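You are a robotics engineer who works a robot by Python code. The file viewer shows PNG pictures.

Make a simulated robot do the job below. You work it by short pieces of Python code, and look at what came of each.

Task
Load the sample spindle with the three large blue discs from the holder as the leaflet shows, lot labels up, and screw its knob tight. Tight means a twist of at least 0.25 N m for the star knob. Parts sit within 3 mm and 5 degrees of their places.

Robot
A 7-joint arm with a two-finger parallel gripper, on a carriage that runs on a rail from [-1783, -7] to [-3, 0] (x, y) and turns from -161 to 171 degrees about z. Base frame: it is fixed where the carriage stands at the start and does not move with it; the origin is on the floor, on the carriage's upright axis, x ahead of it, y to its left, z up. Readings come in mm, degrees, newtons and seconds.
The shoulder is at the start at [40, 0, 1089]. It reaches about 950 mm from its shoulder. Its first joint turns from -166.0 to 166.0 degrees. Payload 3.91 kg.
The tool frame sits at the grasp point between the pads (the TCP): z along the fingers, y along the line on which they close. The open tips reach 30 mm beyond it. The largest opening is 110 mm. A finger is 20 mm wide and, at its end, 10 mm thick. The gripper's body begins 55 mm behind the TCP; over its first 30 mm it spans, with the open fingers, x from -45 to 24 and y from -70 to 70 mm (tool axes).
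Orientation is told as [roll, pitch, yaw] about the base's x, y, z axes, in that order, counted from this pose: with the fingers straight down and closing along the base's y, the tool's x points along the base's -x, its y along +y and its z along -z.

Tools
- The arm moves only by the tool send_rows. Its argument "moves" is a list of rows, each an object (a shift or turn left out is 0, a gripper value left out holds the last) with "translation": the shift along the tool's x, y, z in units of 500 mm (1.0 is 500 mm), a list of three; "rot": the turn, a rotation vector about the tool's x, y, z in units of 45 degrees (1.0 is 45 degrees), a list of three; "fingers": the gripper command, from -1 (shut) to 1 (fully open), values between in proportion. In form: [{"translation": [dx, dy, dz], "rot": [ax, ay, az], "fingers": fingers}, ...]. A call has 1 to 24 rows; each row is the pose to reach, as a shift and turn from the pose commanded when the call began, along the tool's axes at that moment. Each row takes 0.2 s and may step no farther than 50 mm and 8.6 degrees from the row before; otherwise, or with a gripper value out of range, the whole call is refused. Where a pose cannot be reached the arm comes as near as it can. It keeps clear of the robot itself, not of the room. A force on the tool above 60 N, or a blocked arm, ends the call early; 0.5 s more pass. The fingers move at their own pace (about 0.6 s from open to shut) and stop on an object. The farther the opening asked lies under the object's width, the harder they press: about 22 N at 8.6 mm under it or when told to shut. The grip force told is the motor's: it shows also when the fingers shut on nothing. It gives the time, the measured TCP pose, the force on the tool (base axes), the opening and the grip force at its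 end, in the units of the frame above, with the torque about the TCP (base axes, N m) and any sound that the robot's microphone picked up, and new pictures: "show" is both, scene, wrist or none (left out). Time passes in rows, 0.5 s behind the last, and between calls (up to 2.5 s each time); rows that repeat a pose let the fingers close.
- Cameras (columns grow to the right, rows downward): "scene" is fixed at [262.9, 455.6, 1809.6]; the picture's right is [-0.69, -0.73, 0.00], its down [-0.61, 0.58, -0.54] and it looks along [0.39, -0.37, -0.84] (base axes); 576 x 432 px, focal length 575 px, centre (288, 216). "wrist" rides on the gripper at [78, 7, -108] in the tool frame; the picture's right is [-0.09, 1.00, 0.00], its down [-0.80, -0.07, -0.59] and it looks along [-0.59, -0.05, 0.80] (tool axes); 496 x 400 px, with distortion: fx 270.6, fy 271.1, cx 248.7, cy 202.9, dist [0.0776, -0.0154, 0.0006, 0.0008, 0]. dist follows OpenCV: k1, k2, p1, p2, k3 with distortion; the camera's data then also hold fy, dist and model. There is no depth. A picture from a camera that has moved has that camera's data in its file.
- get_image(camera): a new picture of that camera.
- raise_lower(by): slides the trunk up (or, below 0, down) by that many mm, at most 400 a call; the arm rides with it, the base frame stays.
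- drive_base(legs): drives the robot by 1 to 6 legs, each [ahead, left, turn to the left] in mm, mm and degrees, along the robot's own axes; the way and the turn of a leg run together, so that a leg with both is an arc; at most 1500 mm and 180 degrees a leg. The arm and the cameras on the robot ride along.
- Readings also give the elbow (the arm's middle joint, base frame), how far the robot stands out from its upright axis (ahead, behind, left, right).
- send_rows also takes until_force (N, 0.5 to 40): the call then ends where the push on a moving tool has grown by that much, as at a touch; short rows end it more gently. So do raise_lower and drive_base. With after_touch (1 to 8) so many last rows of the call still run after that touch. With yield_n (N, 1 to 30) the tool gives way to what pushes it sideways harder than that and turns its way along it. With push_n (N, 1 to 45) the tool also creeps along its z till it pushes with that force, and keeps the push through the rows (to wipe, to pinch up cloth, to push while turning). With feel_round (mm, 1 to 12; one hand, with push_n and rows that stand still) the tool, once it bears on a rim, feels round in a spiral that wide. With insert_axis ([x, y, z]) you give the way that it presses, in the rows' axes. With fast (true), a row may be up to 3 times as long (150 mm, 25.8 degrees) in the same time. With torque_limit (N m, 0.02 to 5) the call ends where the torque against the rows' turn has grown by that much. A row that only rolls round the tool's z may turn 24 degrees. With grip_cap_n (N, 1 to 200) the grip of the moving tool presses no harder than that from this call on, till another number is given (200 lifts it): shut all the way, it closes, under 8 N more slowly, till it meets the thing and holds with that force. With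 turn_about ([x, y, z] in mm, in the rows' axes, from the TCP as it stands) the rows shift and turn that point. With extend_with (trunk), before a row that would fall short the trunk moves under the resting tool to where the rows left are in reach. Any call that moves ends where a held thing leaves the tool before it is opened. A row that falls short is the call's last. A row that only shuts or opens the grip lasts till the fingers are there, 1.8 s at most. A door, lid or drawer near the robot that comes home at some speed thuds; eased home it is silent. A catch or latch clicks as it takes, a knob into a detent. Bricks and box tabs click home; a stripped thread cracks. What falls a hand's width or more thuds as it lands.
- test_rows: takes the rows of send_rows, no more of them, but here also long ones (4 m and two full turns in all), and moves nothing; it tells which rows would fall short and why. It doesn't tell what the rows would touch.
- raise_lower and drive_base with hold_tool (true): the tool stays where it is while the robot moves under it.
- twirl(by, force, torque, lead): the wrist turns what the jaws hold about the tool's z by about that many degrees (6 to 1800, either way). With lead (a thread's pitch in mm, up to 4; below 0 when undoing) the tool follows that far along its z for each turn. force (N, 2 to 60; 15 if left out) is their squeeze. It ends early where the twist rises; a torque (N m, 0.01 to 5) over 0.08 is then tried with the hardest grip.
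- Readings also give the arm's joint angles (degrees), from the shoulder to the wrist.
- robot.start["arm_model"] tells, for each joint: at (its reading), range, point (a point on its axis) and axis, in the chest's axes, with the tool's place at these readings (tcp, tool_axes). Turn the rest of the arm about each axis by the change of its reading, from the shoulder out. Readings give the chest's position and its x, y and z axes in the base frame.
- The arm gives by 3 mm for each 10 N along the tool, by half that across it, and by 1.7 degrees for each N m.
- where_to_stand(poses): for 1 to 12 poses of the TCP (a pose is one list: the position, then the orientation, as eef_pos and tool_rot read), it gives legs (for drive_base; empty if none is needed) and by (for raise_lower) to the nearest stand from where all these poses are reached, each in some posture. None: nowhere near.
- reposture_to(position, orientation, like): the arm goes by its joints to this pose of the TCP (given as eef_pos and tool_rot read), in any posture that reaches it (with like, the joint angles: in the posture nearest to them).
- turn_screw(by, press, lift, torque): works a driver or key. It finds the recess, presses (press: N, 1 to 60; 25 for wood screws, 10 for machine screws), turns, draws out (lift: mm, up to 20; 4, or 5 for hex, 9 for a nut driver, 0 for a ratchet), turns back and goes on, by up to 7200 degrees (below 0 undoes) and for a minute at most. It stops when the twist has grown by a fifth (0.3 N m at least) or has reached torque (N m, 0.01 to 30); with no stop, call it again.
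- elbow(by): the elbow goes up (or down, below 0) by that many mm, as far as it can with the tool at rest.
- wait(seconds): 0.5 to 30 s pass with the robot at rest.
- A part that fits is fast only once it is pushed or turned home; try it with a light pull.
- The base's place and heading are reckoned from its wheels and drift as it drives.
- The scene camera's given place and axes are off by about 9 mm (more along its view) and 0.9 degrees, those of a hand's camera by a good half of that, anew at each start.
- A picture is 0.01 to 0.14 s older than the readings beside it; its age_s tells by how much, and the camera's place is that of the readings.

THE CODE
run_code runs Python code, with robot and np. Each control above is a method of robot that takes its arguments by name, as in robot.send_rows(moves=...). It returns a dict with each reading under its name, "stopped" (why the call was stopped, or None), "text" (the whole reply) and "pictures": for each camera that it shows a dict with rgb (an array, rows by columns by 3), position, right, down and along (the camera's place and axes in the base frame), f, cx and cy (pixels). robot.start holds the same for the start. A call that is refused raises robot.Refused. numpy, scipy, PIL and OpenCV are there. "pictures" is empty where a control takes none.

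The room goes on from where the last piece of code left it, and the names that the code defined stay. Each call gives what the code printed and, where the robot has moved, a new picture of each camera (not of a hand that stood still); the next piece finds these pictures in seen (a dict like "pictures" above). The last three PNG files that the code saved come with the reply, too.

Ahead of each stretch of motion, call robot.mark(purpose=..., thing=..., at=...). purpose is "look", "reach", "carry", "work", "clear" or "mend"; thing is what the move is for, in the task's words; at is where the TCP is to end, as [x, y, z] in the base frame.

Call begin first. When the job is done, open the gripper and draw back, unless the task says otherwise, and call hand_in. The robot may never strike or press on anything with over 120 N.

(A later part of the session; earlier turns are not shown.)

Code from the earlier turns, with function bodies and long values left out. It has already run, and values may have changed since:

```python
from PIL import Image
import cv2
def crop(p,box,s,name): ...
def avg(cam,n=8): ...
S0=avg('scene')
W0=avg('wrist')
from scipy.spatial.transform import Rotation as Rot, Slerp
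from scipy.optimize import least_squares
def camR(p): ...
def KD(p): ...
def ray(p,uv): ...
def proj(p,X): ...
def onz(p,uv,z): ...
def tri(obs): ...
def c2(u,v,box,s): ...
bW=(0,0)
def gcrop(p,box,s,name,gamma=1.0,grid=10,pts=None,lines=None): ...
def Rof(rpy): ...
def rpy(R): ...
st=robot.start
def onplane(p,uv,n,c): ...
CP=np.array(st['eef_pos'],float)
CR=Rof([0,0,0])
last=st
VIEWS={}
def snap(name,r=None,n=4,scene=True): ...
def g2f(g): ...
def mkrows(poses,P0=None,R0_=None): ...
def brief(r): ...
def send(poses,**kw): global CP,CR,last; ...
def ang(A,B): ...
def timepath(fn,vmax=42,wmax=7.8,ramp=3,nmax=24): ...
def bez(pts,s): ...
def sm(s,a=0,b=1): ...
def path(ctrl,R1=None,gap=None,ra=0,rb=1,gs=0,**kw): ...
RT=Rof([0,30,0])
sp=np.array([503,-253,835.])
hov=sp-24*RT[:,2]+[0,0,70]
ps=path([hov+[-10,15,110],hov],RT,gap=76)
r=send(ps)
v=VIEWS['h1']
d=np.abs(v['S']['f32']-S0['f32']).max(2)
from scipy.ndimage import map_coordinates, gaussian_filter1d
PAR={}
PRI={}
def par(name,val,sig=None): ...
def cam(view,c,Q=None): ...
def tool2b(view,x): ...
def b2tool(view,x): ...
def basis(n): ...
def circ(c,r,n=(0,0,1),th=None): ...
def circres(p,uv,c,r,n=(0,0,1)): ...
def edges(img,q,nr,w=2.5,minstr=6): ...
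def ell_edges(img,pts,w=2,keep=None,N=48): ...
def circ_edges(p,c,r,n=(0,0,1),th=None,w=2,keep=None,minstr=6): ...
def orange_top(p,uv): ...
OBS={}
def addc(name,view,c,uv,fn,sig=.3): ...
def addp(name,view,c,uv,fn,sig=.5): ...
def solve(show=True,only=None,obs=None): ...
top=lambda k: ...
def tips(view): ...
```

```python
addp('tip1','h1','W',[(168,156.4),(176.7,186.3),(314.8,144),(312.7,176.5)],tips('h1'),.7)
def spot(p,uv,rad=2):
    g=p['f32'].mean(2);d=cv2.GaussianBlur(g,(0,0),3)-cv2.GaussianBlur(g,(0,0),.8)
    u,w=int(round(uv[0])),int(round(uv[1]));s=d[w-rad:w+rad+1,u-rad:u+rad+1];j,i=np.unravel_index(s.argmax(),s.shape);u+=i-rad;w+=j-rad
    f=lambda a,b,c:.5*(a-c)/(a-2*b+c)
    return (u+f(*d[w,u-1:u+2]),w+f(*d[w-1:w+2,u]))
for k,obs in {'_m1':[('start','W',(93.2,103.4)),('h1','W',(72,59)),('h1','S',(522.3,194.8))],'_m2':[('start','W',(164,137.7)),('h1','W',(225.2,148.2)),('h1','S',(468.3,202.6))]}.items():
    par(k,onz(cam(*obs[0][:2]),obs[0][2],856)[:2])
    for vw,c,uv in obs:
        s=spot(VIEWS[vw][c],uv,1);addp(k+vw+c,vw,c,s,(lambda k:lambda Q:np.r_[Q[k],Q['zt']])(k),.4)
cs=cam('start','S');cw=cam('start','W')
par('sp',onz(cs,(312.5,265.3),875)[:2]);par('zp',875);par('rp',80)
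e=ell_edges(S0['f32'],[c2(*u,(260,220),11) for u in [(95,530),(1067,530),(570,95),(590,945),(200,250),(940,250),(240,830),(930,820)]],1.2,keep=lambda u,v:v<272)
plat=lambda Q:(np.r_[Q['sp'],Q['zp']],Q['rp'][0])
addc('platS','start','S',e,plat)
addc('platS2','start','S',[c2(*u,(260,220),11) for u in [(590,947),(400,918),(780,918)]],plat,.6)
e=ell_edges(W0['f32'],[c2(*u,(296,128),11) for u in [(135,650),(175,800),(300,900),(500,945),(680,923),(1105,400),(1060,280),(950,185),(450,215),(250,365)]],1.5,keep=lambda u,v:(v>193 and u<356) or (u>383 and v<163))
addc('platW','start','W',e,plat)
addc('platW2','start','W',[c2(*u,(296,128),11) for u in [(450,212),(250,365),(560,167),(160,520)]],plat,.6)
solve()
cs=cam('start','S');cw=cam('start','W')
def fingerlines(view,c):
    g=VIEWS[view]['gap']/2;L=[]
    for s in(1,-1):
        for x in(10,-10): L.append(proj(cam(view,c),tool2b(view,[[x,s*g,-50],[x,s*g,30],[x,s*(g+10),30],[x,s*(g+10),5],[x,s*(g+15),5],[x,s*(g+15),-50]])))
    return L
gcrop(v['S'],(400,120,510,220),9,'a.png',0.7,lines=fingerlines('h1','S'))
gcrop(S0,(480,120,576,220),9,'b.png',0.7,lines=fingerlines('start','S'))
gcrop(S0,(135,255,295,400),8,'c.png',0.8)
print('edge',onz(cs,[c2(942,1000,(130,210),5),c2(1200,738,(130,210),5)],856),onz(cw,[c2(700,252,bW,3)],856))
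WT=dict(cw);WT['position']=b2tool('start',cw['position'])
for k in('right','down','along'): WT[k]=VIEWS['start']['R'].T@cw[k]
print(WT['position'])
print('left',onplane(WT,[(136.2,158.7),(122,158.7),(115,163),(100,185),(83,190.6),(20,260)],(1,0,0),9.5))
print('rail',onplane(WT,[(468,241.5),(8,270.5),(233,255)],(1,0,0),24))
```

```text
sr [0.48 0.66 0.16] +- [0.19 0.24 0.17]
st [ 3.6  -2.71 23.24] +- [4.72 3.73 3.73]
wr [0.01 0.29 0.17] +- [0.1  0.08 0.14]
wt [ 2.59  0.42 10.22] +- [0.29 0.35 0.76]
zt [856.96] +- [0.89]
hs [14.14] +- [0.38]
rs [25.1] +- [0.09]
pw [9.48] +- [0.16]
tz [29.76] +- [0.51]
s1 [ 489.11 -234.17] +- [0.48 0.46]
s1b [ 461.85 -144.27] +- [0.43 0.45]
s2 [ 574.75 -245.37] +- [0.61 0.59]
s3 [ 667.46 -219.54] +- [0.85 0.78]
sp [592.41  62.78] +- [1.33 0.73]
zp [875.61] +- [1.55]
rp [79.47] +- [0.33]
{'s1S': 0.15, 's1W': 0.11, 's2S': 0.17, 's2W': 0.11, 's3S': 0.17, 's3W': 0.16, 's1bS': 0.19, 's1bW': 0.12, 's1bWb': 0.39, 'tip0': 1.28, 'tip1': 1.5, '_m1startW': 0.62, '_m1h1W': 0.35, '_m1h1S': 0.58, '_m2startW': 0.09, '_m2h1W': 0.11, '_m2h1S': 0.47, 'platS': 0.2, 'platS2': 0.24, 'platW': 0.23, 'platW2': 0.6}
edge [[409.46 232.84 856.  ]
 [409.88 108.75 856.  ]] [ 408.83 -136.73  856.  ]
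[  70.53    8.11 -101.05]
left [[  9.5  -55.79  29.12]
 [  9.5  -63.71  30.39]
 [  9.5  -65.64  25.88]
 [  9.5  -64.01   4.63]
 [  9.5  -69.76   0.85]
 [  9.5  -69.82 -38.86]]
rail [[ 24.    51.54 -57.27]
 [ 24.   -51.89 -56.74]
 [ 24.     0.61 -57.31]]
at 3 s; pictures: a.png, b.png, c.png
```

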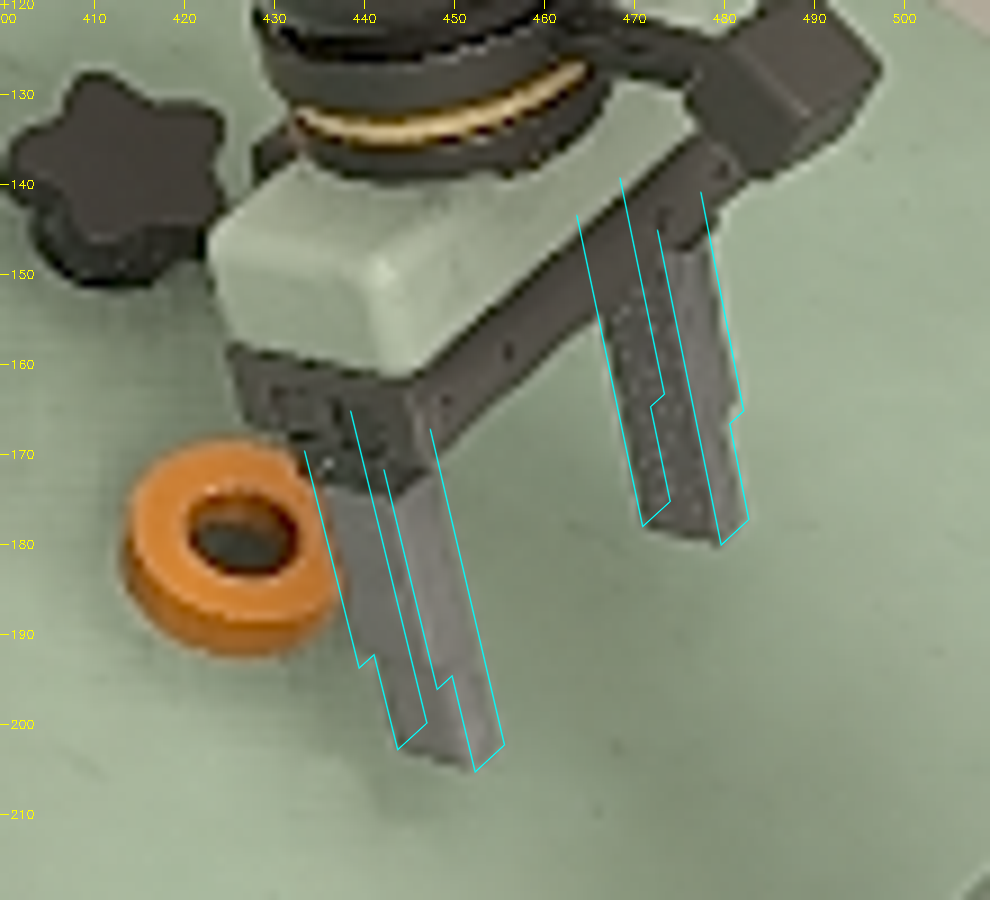

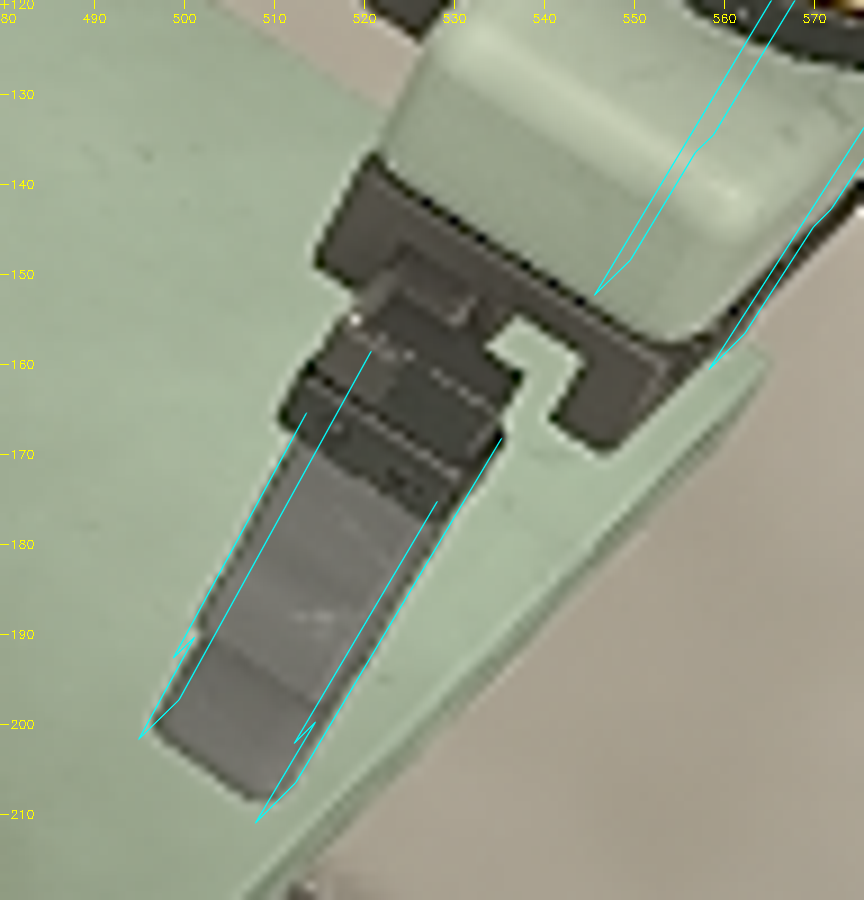

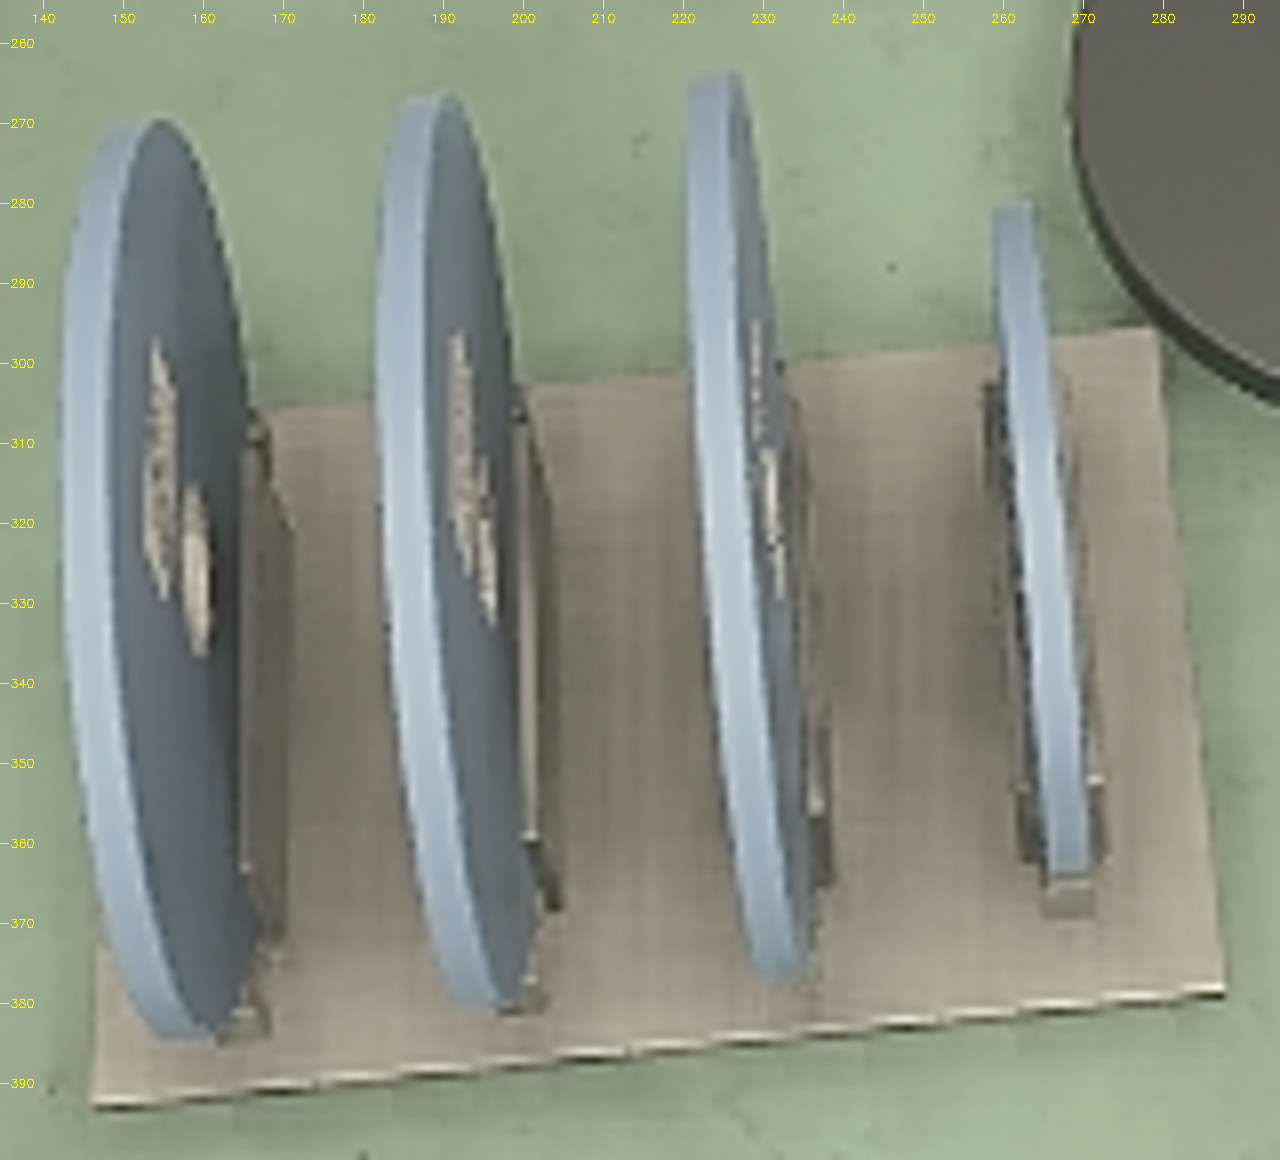

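```python
for k,vv in VIEWS.items(): print(k,b2tool(k,vv['W']['position']),Rot.from_matrix(vv['R'].T@camR(vv['W'])).as_euler('xyz',degrees=True))
G=np.r_[PAR['s1b']+[9,0],890.]
robot.mark(purpose='reach',thing='first orange spacer',at=list(map(float,G)))
r=send(path([G+[3,-8,42],G+[0,0,18]],RT,ramp=2)); v=snap('h2')
gcrop(v['W'],(130,80,370,260),5,'a.png',1);
```

```text
start [  77.11    6.1  -109.03] [-36.25   0.    95.08]
h1 [  78.25    8.14 -108.33] [-36.54  -0.01  95.12]
clock: 4.6 | eef_pos: [470.3, -144.3, 907.1] | tool_rot: [0.0, 30.1, -0.3] | ft_force: [-0.3, 0.2, -0.2] | moment: [0.01, -0.01, 0.01] | finger_gap: 76.1 | grasp_force: 0.0 | joint angles: [14.5, 44.1, -0.8, 95.8, -7.4, 69.5, -10.6] | joints allow a turn about the tool's z of: [240.0, -210.0] | chest position: [-0.3, 0.2, 1089.6]
stopped: None  cmd [ 470.85 -144.27  908.  ] [ 0. 30.  0.]
at 5 s; pictures: scene, wrist, a.png
```

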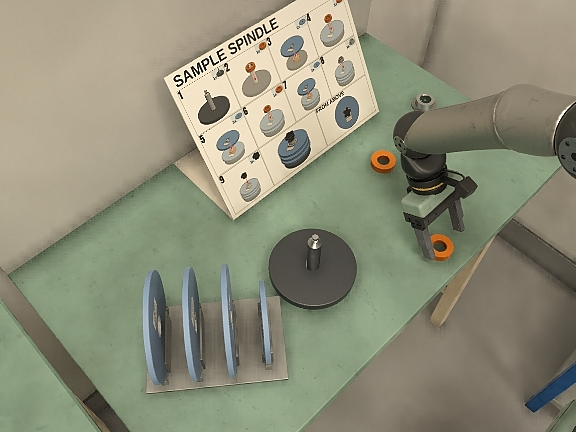

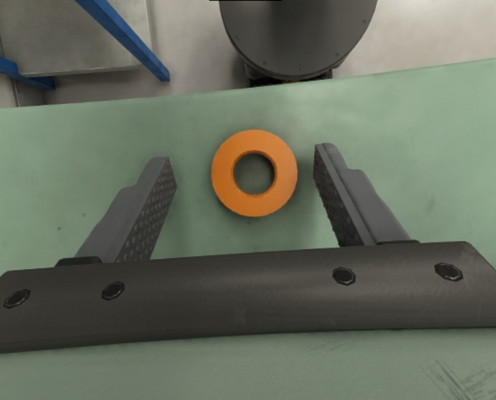

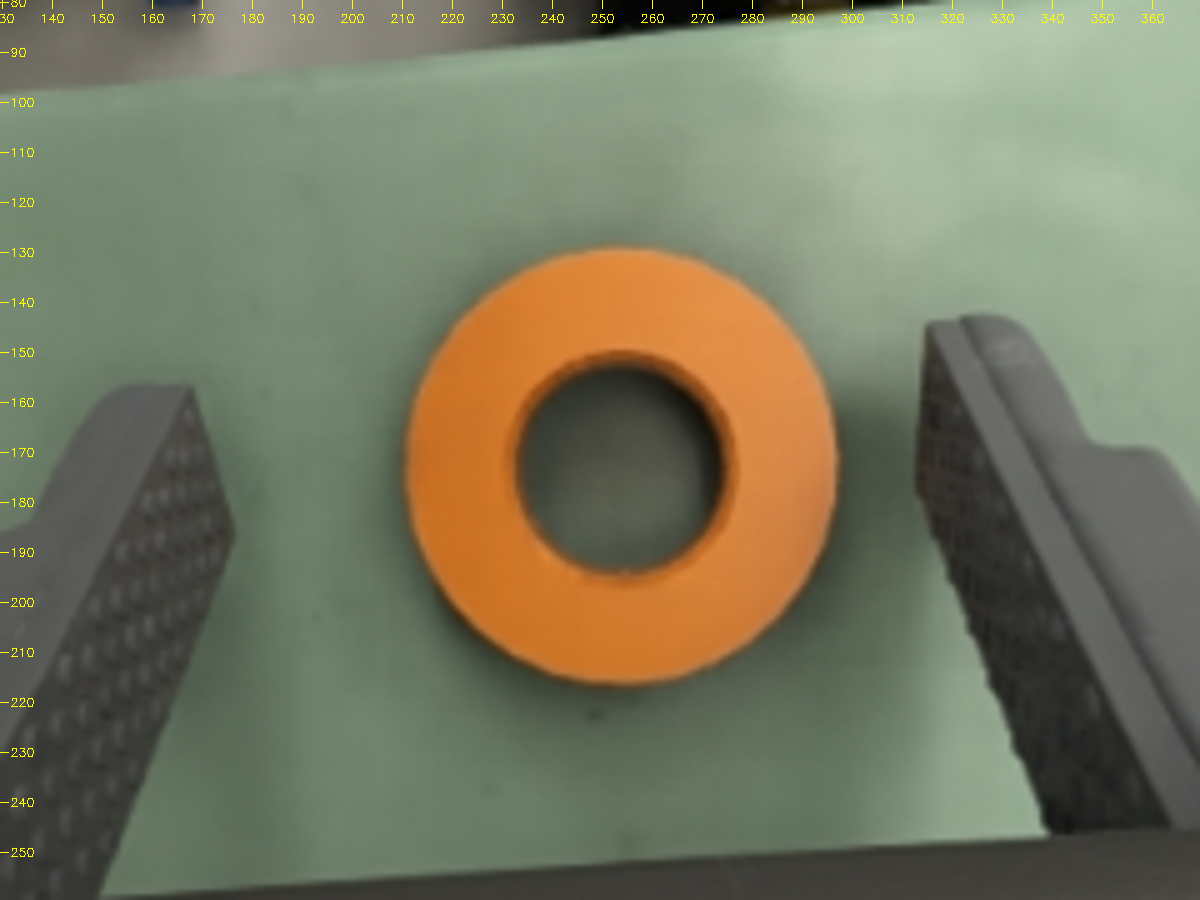

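```python
VIEWS['start']['C']=(np.array([378,-114,1210.4]),Rof([0,0,0]));VIEWS['h1']['C']=(hov,RT);VIEWS['h2']['C']=(CP.copy(),RT)
_snap=snap
def snap(name,**k):
    v=_snap(name,**k);v['C']=(CP.copy(),CR.copy());v['q']=last['joint angles'];return v
def mounts():
    for k,vv in VIEWS.items():
        c=vv['C']
        print(k,b2tool(k,vv['W']['position']),Rot.from_matrix(vv['R'].T@camR(vv['W'])).as_euler('xyz',degrees=True),'| cmd',(vv['W']['position']-c[0])@c[1],Rot.from_matrix(c[1].T@camR(vv['W'])).as_euler('xyz',degrees=True))
mounts()
print([robot.get_image(camera='wrist')['pictures']['wrist']['position'] for i in range(3)])
addc('s1bW2','h2','W',orange_top(v['W'],(254,172)),top('s1b'))
solve()
cw=cam('h2','W')
X=onz(cw,[(230.3,173),(277.4,173),(232.7,173),(274.8,173)],871);print(X)
```

```text
start [  77.11    6.1  -109.03] [-36.25   0.    95.08] | cmd [  77.5    6.1 -108.9] [-36.35   0.01  95.08]
h1 [  78.25    8.14 -108.33] [-36.54  -0.01  95.12] | cmd [  77.94    6.7  -107.79] [-36.32   0.17  95.29]
h2 [  77.98    7.34 -110.72] [-36.46  -0.01  95.12] | cmd [  77.78    7.37 -109.82] [-36.35   0.13  95.38]
[array([ 458.4, -136.9, 1042. ]), array([ 458.4, -136.9, 1042. ]), array([ 458.4, -136.9, 1042. ])]
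sr [0.7  1.43 0.52] +- [0.19 0.28 0.1 ]
st [-24.56   1.99  -4.34] +- [5.24 3.88 4.31]
wr [0.1  0.62 0.57] +- [0.13 0.08 0.05]
wt [1.51 3.57 5.63] +- [0.3  0.84 1.55]
zt [853.19] +- [1.61]
hs [14.87] +- [0.4]
rs [26.32] +- [0.05]
pw [9.53] +- [0.17]
tz [25.3] +- [1.89]
s1 [ 490.9  -233.48] +- [1.07 0.5 ]
s1b [ 462.86 -138.8 ] +- [0.99 0.22]
s2 [ 578.34 -245.41] +- [1.27 0.6 ]
s3 [ 673.51 -219.48] +- [1.54 0.68]
sp [601.64  70.79] +- [1.31 0.66]
zp [867.44] +- [2.24]
rp [82.18] +- [0.3]
{'s1S': 0.32, 's1W': 0.54, 's2S': 0.26, 's2W': 0.41, 's3S': 0.31, 's3W': 0.52, 's1bS': 0.25, 's1bW': 0.23, 's1bWb': 0.48, 'tip0': 1.57, 'tip1': 1.61, '_m1startW': 1.97, '_m1h1W': 0.61, '_m1h1S': 0.31, '_m2startW': 0.4, '_m2h1W': 0.04, '_m2h1S': 0.49, 'platS': 0.19, 'platS2': 0.29, 'platW': 0.2, 'platW2': 0.6, 's1bW2': 0.52}
[[ 461.4  -152.63  871.  ]
 [ 464.02 -124.13  871.  ]
 [ 461.54 -151.17  871.  ]
 [ 463.88 -125.69  871.  ]]
at 5 s; pictures: none, as the robot has not moved
```

```python
w2=avg('wrist',3); print('change',np.abs(w2['f32']-v['W']['f32'])[120:225,200:305].max())
a=gcrop(VIEWS['h1']['S'],(415,220,470,270),10,None);b=gcrop(VIEWS['h2']['S'],(415,220,470,270),10,None)
Image.fromarray(np.hstack([a,b])).save('a.png')
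MT=np.array([77.8,7.,-108.4]);MR=Rot.from_euler('xyz',[-36.38,0,95.1],degrees=True).as_matrix()
VIEWS['tool']={'W':dict(W0,position=MT,right=MR[:,0],down=MR[:,1],along=MR[:,2]),'P':np.zeros(3),'R':np.eye(3),'gap':0,'C':(np.zeros(3),np.eye(3))}
def cam(view,c,Q=None):
    Q=Q or PAR; p=dict(VIEWS[view][c]); R=camR(p); k='s' if c=='S' else 'w'
    pos=np.array(p['position'],float)
    if c=='W' and '_n'+view in Q:
        n=Q['_n'+view];pos=pos+n[:3];R=Rot.from_rotvec(n[3:],degrees=True).as_matrix()@R
    p['position']=pos+R@Q[k+'t']
    R=R@Rot.from_rotvec(Q[k+'r'],degrees=True).as_matrix()
    p['right'],p['down'],p['along']=R.T
    return p
def noisy(view): par('_n'+view,np.zeros(6),[.45]*3+[.1]*3)
def campose(view,Q=None):
    Q=Q or PAR;p=VIEWS[view]['W'];R=camR(p);pos=np.array(p['position'],float)
    if '_n'+view in Q:
        n=Q['_n'+view];pos=pos+n[:3];R=Rot.from_rotvec(n[3:],degrees=True).as_matrix()@R
    Rt=R@MR.T;return pos-Rt@MT,Rt
for k in('start','h1','h2'): noisy(k)
tipsT=lambda g:(lambda Q:[[Q['pw'][0],-g/2,Q['tz'][0]],[-Q['pw'][0],-g/2,Q['tz'][0]],[Q['pw'][0],g/2,Q['tz'][0]],[-Q['pw'][0],g/2,Q['tz'][0]]])
addp('tip0','tool','W',[(136.2,158.7),(147.3,188.4),(348.3,141),(343.8,173.5)],tipsT(110),.5)
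addp('tip1','tool','W',[(168,156.4),(176.7,186.3),(314.8,144),(312.7,176.5)],tipsT(76.1),.5)
par('s1c',[462,-139])
addc('s1bW2','h2','W',orange_top(v['W'],(254,172)),top('s1c'))
e=orange_top(v['S'],(441,246));e=e[e[:,0]>436]
e=ell_edges(v['S']['f32'],orange_top(VIEWS['h1']['S'],(440,244))+[-.7,2],1.8,keep=lambda u,w:u>436 and w<252)
addc('s1cS','h2','S',e,top('s1c'))
OBS['s1bS']=(OBS['s1bS'][0],.4)
PAR['tz'][:]=30
solve()
for k in('start','h1','h2'): print(k,PAR['_n'+k],campose(k)[0],VIEWS[k]['P'],VIEWS[k]['C'][0])
cw=cam('h2','W')
X=onz(cw,[(230.3,173),(277.4,173),(232.7,173),(274.8,173)],(PAR['zt']+PAR['hs'])[0]);print(X)
```

```text
change 5.75
sr [0.58 0.66 0.19] +- [0.19 0.24 0.15]
st [ 2.28 -0.46 22.88] +- [4.66 3.77 3.89]
wr [-0.07  0.52  0.12] +- [0.16 0.15 0.11]
wt [ 2.02  0.38 10.74] +- [0.42 0.48 0.51]
zt [857.79] +- [1.05]
hs [14.26] +- [0.38]
rs [25.03] +- [0.11]
pw [9.43] +- [0.11]
tz [29.81] +- [0.5]
s1 [ 489.44 -232.49] +- [0.61 0.61]
s1b [ 462.38 -144.21] +- [0.57 0.59]
s2 [ 574.95 -243.63] +- [0.78 0.74]
s3 [ 667.59 -217.83] +- [1.04 0.89]
sp [592.89  64.18] +- [1.27 0.83]
zp [876.02] +- [1.61]
rp [79.48] +- [0.35]
s1c [ 460.88 -138.77] +- [0.53 0.47]
{'s1S': 0.13, 's1W': 0.1, 's2S': 0.16, 's2W': 0.1, 's3S': 0.15, 's3W': 0.16, 's1bS': 0.77, 's1bW': 0.12, 's1bWb': 0.32, 'tip0': 0.18, 'tip1': 0.32, '_m1startW': 0.32, '_m1h1W': 0.15, '_m1h1S': 0.19, '_m2startW': 0.34, '_m2h1W': 0.07, '_m2h1S': 0.26, 'platS': 0.19, 'platS2': 0.23, 'platW': 0.21, 'platW2': 0.54, 's1bW2': 0.12, 's1cS': 0.14}
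start [-0.2  -0.02  0.06  0.04  0.   -0.07] [ 378.03 -114.88 1210.9 ] [ 377.8 -114.  1210.4] [ 378.  -114.  1210.4]
h1 [ 0.2   0.29  0.24  0.06 -0.02  0.04] [ 514.69 -252.78  925.54] [ 514.5 -254.3  925.1] [ 515.   -253.    925.78]
h2 [ 0.   -0.25 -0.28 -0.04  0.   -0.  ] [ 471.49 -144.36  908.95] [ 470.3 -144.3  907.1] [ 470.85 -144.27  908.  ]
[[ 459.42 -152.29  872.05]
 [ 461.72 -124.93  872.05]
 [ 459.54 -150.89  872.05]
 [ 461.59 -126.43  872.05]]
at 5 s; pictures: a.png
```

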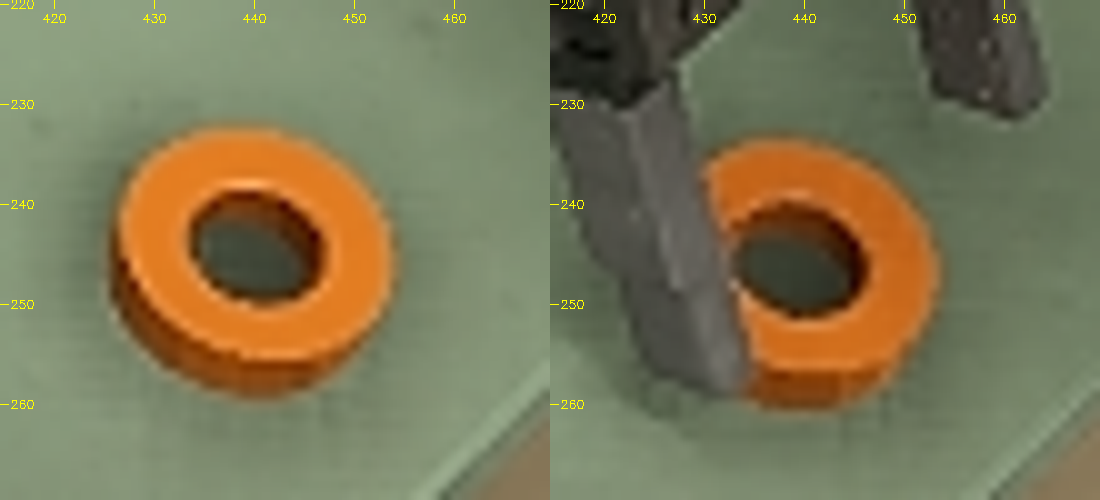

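```python
G=np.r_[PAR['s1c']+[9,0],891.]
ps=path([G+[0,0,10],G],RT,vmax=14,ramp=1)+[(G,RT,0)]
r=send(ps); v=snap('g1')
def fitring(p,e,r,n,c0):
    s=least_squares(lambda c:circres(p,e,c,r,n),c0,loss='soft_l1',f_scale=.3);return s.x,np.sqrt(np.mean(s.fun**2))
e=orange_top(v['W'],(245,175))
print(fitring(cam('g1','W'),e,25,(0,0,1),np.r_[PAR['s1c'],872]))
HT,_=fitring(cam('tool','W'),e,25,RT.T@[0,0,1],[0,0,20.]);print(HT,RT@HT)
```

```text
clock: 6.4 | eef_pos: [468.7, -138.2, 891.2] | tool_rot: [0.0, 30.1, -0.2] | ft_force: [0.7, 2.8, 3.3] | moment: [0.04, -0.01, 0.04] | finger_gap: 48.1 | grasp_force: 22.1 | joint angles: [14.1, 45.7, -0.7, 96.1, -7.3, 67.6, -10.0] | joints allow a turn about the tool's z of: [240.0, -210.0] | chest position: [-0.2, 0.3, 1089.6]
stopped: None  cmd [ 469.88 -138.77  891.  ] [ 0. 30.  0.]
(array([ 457.55, -138.72,  864.63]), np.float64(6.932081205091363))
[-4.08 -0.25 30.17] [-11.55  -0.25 -28.17]
at 6 s; pictures: scene, wrist
```

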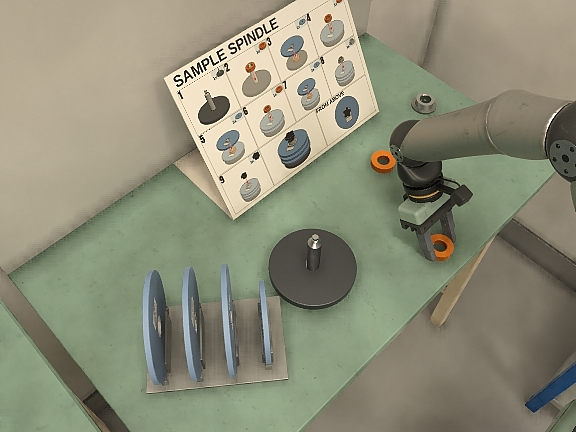

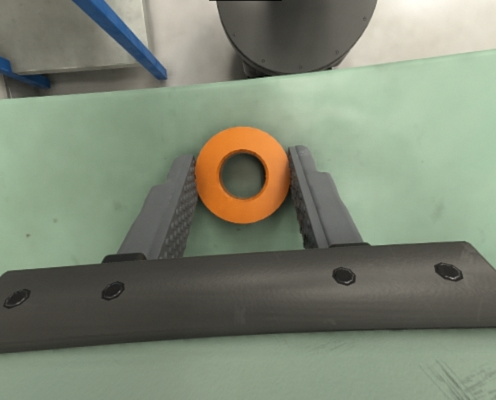

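```python
def toolcam(v):
    p=cam('tool','W');p['f32']=v['W']['f32'];p['rgb']=v['W']['rgb'];return p
def track(p,c,r,n=(0,0,1),ws=(5,2.5,1.5),**k):
    for w in ws:
        e=circ_edges(p,c,r,n,w=w,**k);c,rms=fitring(p,e,r,n,c)
    return c,rms,e
HT,rms,e=track(toolcam(v),RT.T@[-9,0,-19],25,RT.T@[0,0,1]);print(HT,RT@HT,rms)
cs=cam('start','S')
zz=np.linspace(876,1020,1441);pv=proj(cs,np.c_[np.tile(PAR['sp'],(1441,1)),zz])
for vv in(242.5,238,236.3): i=np.argmin(abs(pv[:,1]-vv));print(zz[i],pv[i])
off=RT@HT
A=np.r_[PAR['sp']-off[:2],1026.]
robot.mark(purpose='carry',thing='first orange spacer',at=[float(A[0]),float(A[1]),909.5])
ps=path([CP+[0,0,110],A+[-60,-90,25],A],RT);print(len(ps))
r=send(ps);v=snap('a1')
gcrop(v['W'],(130,80,370,260),5,'a.png',.8);
```

```text
[-1.13 -0.26 22.17] [-10.11  -0.26 -19.76] 0.26847472167591024
956.7 [314.24 242.51]
971.4 [314.65 237.99]
976.8 [314.8 236.3]
11
clock: 9.0 | eef_pos: [603.2, 63.8, 1026.1] | tool_rot: [0.0, 30.1, -0.2] | ft_force: [-0.9, -0.4, -0.8] | moment: [-0.02, 0.02, 0.03] | finger_gap: 48.1 | grasp_force: 22.1 | joint angles: [-3.3, 51.2, 4.5, 60.1, 0.1, 98.7, 7.3] | joints allow a turn about the tool's z of: [190.0, -200.0] | chest position: [-0.2, 0.3, 1089.6]
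stopped: None  cmd [ 603.     64.44 1026.  ] [ 0. 30.  0.]
at 9 s; pictures: scene, wrist, a.png
```

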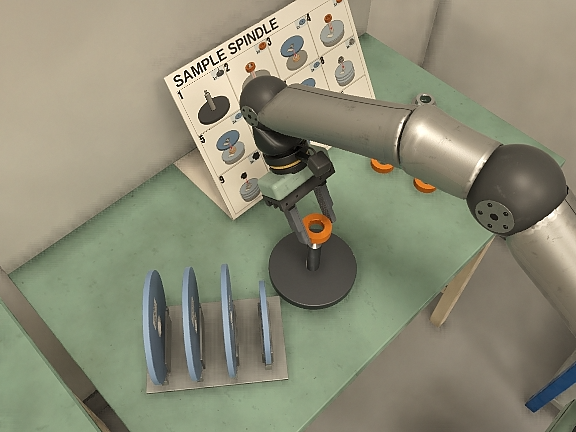

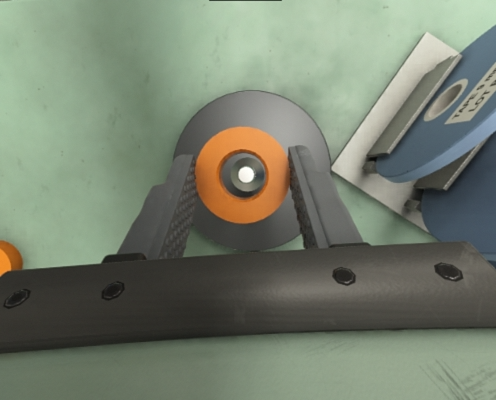

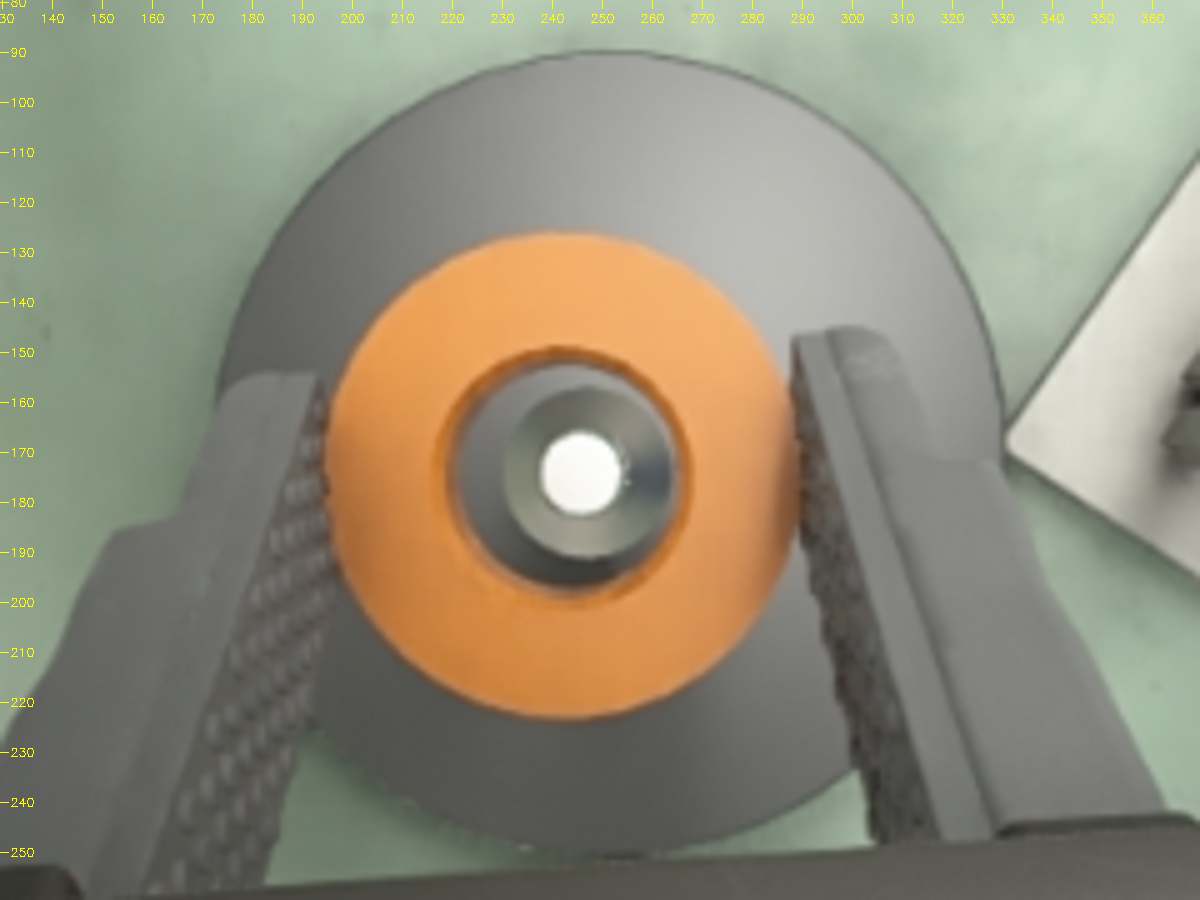

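```python
noisy('a1');cw=cam('a1','W')
e=ell_edges(v['W']['f32'],[(251,89.3),(173,157),(330.4,163),(300,233),(195,226),(200,109),(305,110)],2,keep=lambda u,w:w<153 or (228<w<246 and 200<u<297))
addc('platA1','a1','W',e,plat)
par('ztip',977);par('rtip',5);par('zc',957);par('rc',12)
tipc=lambda Q:(np.r_[Q['sp'],Q['ztip']],Q['rtip'][0]);conec=lambda Q:(np.r_[Q['sp'],Q['zc']],Q['rc'][0])
cc=lambda c,r:[(c[0]+r*np.cos(t),c[1]+r*np.sin(t)) for t in np.linspace(0,6,9)]
addc('tipA1','a1','W',ell_edges(v['W']['f32'],cc((245.7,174.1),8.3),2,N=20),tipc)
addc('coneA1','a1','W',ell_edges(v['W']['f32'],cc((247.2,174),17),1.5,keep=lambda u,w:u<258 and abs(w-174)>7,N=30),conec)
addp('tipS','start','S',(314.7,236.3),lambda Q:np.r_[Q['sp'],Q['ztip']],.4)
addc('coneS','start','S',[(307,242.5),(321.5,242.5),(314,248.7),(309,247),(319.3,247)],conec,.5)
solve()
cw=cam('a1','W')
c,rms,e=track(cw,CP+off,25);print('spacer',c,rms,'shaft',PAR['sp'])
e2=ell_edges(v['W']['f32'],cc((242.3,174.8),22.5),1.2);X=onz(cw,e2,c[2]-12.5);print('hole r',np.linalg.norm(X[:,:2]-c[:2],axis=1).mean(),X.mean(0))
print(campose('a1')[0],CP)
gcrop(v['W'],(320,20,496,260),5,'a.png',.8);
```

```text
sr [0.56 0.64 0.14] +- [0.18 0.17 0.11]
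st [ 2.09 -0.49 21.45] +- [3.07 3.49 2.59]
wr [0.02 0.59 0.11] +- [0.09 0.09 0.1 ]
wt [ 1.84  0.65 10.74] +- [0.28 0.39 0.49]
zt [857.53] +- [0.92]
hs [14.26] +- [0.38]
rs [25.08] +- [0.09]
pw [9.42] +- [0.11]
tz [29.78] +- [0.5]
s1 [ 489.54 -232.31] +- [0.51 0.51]
s1b [ 462.38 -143.98] +- [0.54 0.54]
s2 [ 575.12 -243.36] +- [0.59 0.57]
s3 [ 667.8  -217.43] +- [0.7  0.64]
sp [592.92  64.82] +- [0.54 0.45]
zp [875.68] +- [1.07]
rp [79.58] +- [0.24]
s1c [ 460.86 -138.56] +- [0.47 0.41]
ztip [976.43] +- [1.75]
rtip [5.03] +- [0.08]
zc [956.03] +- [1.51]
rc [12.] +- [0.11]
{'s1S': 0.13, 's1W': 0.11, 's2S': 0.16, 's2W': 0.11, 's3S': 0.16, 's3W': 0.17, 's1bS': 0.77, 's1bW': 0.12, 's1bWb': 0.32, 'tip0': 0.18, 'tip1': 0.31, '_m1startW': 0.33, '_m1h1W': 0.16, '_m1h1S': 0.19, '_m2startW': 0.38, '_m2h1W': 0.08, '_m2h1S': 0.25, 'platS': 0.19, 'platS2': 0.22, 'platW': 0.22, 'platW2': 0.53, 's1bW2': 0.12, 's1cS': 0.13, 'platA1': 0.61, 'tipA1': 0.11, 'coneA1': 0.08, 'tipS': 0.07, 'coneS': 0.15}
spacer [ 593.44   64.1  1007.73] 0.222202687296447 shaft [592.92  64.82]
hole r 12.653090887295708 [592.57  65.69 995.23]
[ 603.54   64.34 1027.59] [ 603.     64.44 1026.  ]
at 9 s; pictures: a.png
```

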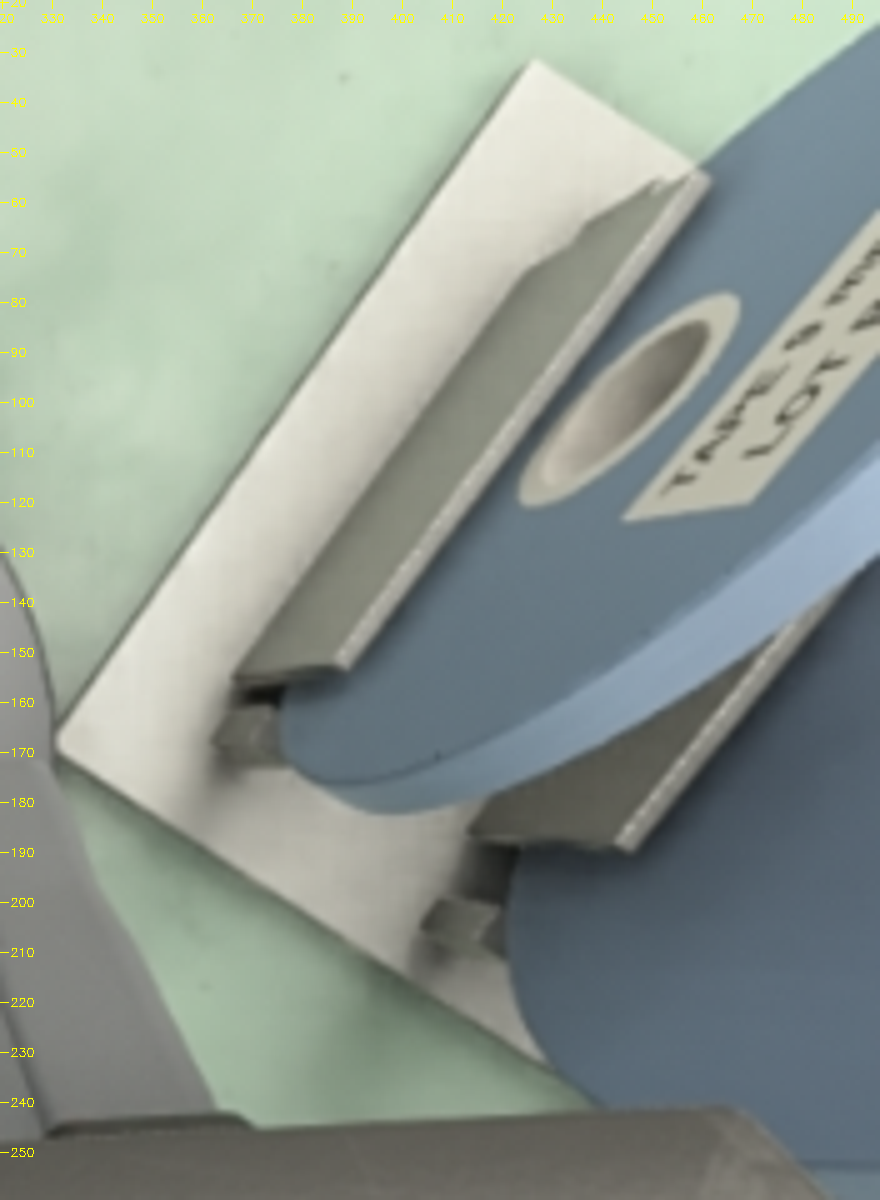

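```python
T=np.r_[CP[:2]+[-.5,.7],908.5]
ps=[(np.r_[T[:2],z],RT) for z in np.linspace(1026,T[2],13)[1:]]
r=send(ps,until_force=6);v=snap('p1')
print(campose('p1')[0])
c,rms,e=track(cam('p1','W'),CP+off,25);print('spacer',c,rms)
```

```text
clock: 14.0 | eef_pos: [602.3, 65.0, 908.9] | tool_rot: [0.0, 30.1, -0.2] | ft_force: [0.6, 0.2, 3.3] | moment: [0.03, -0.01, -0.01] | finger_gap: 48.1 | grasp_force: 22.4 | joint angles: [-3.4, 59.4, 4.1, 63.8, -0.2, 86.9, 6.7] | joints allow a turn about the tool's z of: [190.0, -200.0] | chest position: [-0.3, 0.2, 1089.6]
stopped: None  cmd [602.5   65.14 908.5 ] [ 0. 30.  0.]
[602.02  63.98 909.8 ]
spacer [591.92  63.99 889.05] 0.6331392607909729
at 14 s; pictures: scene, wrist
```

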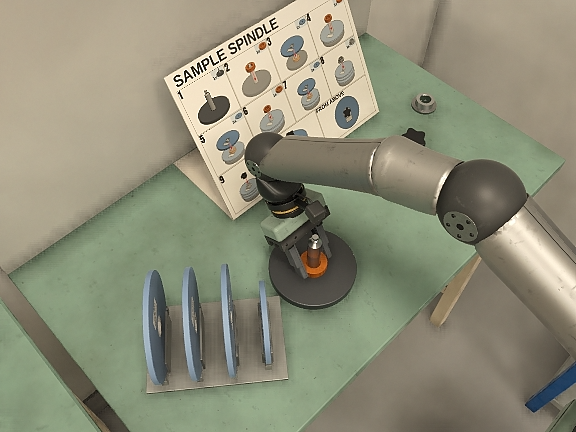

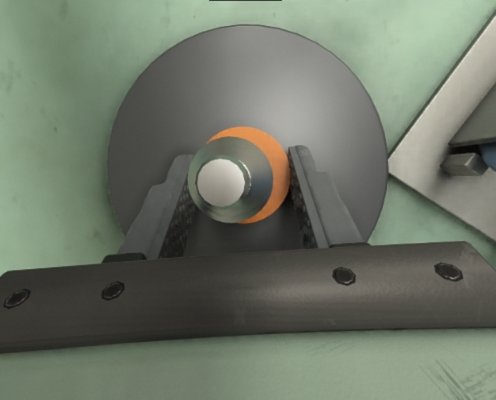

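```python
noisy('p1');cw=cam('p1','W')
addc('platP1','p1','W',circ_edges(cw,*plat(PAR),w=3,keep=lambda u,w:w<150 or (w<230 and u<125)),plat,.5)
addc('tipP1','p1','W',ell_edges(v['W']['f32'],cc((221,182),23.5),2.5,N=24,keep=lambda u,w:u<232),tipc)
addc('coneP1','p1','W',ell_edges(v['W']['f32'],cc((230.5,180),43),2.5,N=36,keep=lambda u,w:u>205),conec)
par('zh',862)
for k,obs in {'hA':[('start','S',(287.3,378)),('a1','W',(426.3,31.3)),('start','W',c2(1103,90,(290,90),6))],'hB':[('start','S',(279.1,295.3)),('a1','W',(330.4,168.4))],'hC':[('start','S',(146,392))]}.items():
    par(k,onz(cam(*obs[0][:2]),obs[0][2],862)[:2])
    for vw,c_,uv in obs: addp(k+vw+c_,vw,c_,uv,(lambda k:lambda Q:np.r_[Q[k],Q['zh']])(k),.6)
solve()
hd=PAR['hC']-PAR['hA'];print(np.degrees(np.arctan2(hd[1],hd[0])),np.linalg.norm(hd));hw=PAR['hB']-PAR['hA'];print(np.degrees(np.arctan2(hw[1],hw[0])),np.linalg.norm(hw))
az=np.degrees(np.arctan2(hd[1],hd[0]))
def nrm(a): 
    a=np.radians(a);return np.array([np.cos(a[0])*np.cos(a[1]),np.sin(a[0])*np.cos(a[1]),np.sin(a[1])])
mid=np.r_[(PAR['hA']+PAR['hB'])/2,0];u=nrm([az,0]);wv=nrm([az-90,0])
cs=cam('start','S');L=[]
for i,uv in enumerate([(231.4,320),(195.3,323),(159.2,326)]):
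    c=onplane(cs,uv,wv,mid@wv);print(c,(c-mid)@u)
    par('d%d'%i,c+4.5*u);par('n%d'%i,[az,0],[1,2])
    L+=[proj(cs,circ(c,88,u)),proj(cs,circ(c+9*u,88,u))]
gcrop(S0,(135,255,295,400),8,'c.png',0.8,lines=L);
```

```text
sr [0.61 0.62 0.13] +- [0.16 0.16 0.1 ]
st [ 2.68  0.55 21.91] +- [2.9  2.98 2.33]
wr [-0.01  0.49  0.1 ] +- [0.08 0.07 0.09]
wt [ 2.12  0.57 10.73] +- [0.22 0.36 0.49]
zt [857.45] +- [0.88]
hs [14.26] +- [0.38]
rs [25.07] +- [0.08]
pw [9.42] +- [0.11]
tz [29.77] +- [0.5]
s1 [ 489.43 -232.44] +- [0.5  0.47]
s1b [ 462.34 -144.01] +- [0.53 0.53]
s2 [ 575.01 -243.51] +- [0.57 0.51]
s3 [ 667.69 -217.61] +- [0.66 0.57]
sp [592.76  64.54] +- [0.43 0.35]
zp [875.43] +- [0.81]
rp [79.57] +- [0.21]
s1c [ 460.77 -138.67] +- [0.46 0.4 ]
ztip [974.99] +- [0.87]
rtip [5.02] +- [0.06]
zc [956.16] +- [0.94]
rc [11.99] +- [0.09]
zh [865.82] +- [1.16]
hA [477.13 236.46] +- [0.72 0.8 ]
hB [594.23 146.19] +- [0.74 0.7 ]
hC [617.63 416.28] +- [1.43 1.4 ]
{'s1S': 0.13, 's1W': 0.1, 's2S': 0.16, 's2W': 0.11, 's3S': 0.16, 's3W': 0.17, 's1bS': 0.75, 's1bW': 0.12, 's1bWb': 0.32, 'tip0': 0.17, 'tip1': 0.31, '_m1startW': 0.31, '_m1h1W': 0.16, '_m1h1S': 0.23, '_m2startW': 0.34, '_m2h1W': 0.07, '_m2h1S': 0.26, 'platS': 0.19, 'platS2': 0.22, 'platW': 0.2, 'platW2': 0.63, 's1bW2': 0.13, 's1cS': 0.14, 'platA1': 0.62, 'tipA1': 0.14, 'coneA1': 0.09, 'tipS': 0.26, 'coneS': 0.2, 'platP1': 0.21, 'tipP1': 0.17, 'coneP1': 0.25, 'hAstartS': 0.36, 'hAa1W': 0.13, 'hAstartW': 0.43, 'hBstartS': 0.31, 'hBa1W': 0.17, 'hCstartS': 0.0}
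51.99701165575085 228.194912272311
-37.628578679110056 147.85565814344943
[585.83 255.51 948.49] 81.44673782948406
[620.39 299.74 949.73] 137.585923352844
[654.61 343.53 950.96] 193.1601319830004
at 14 s; pictures: c.png
```

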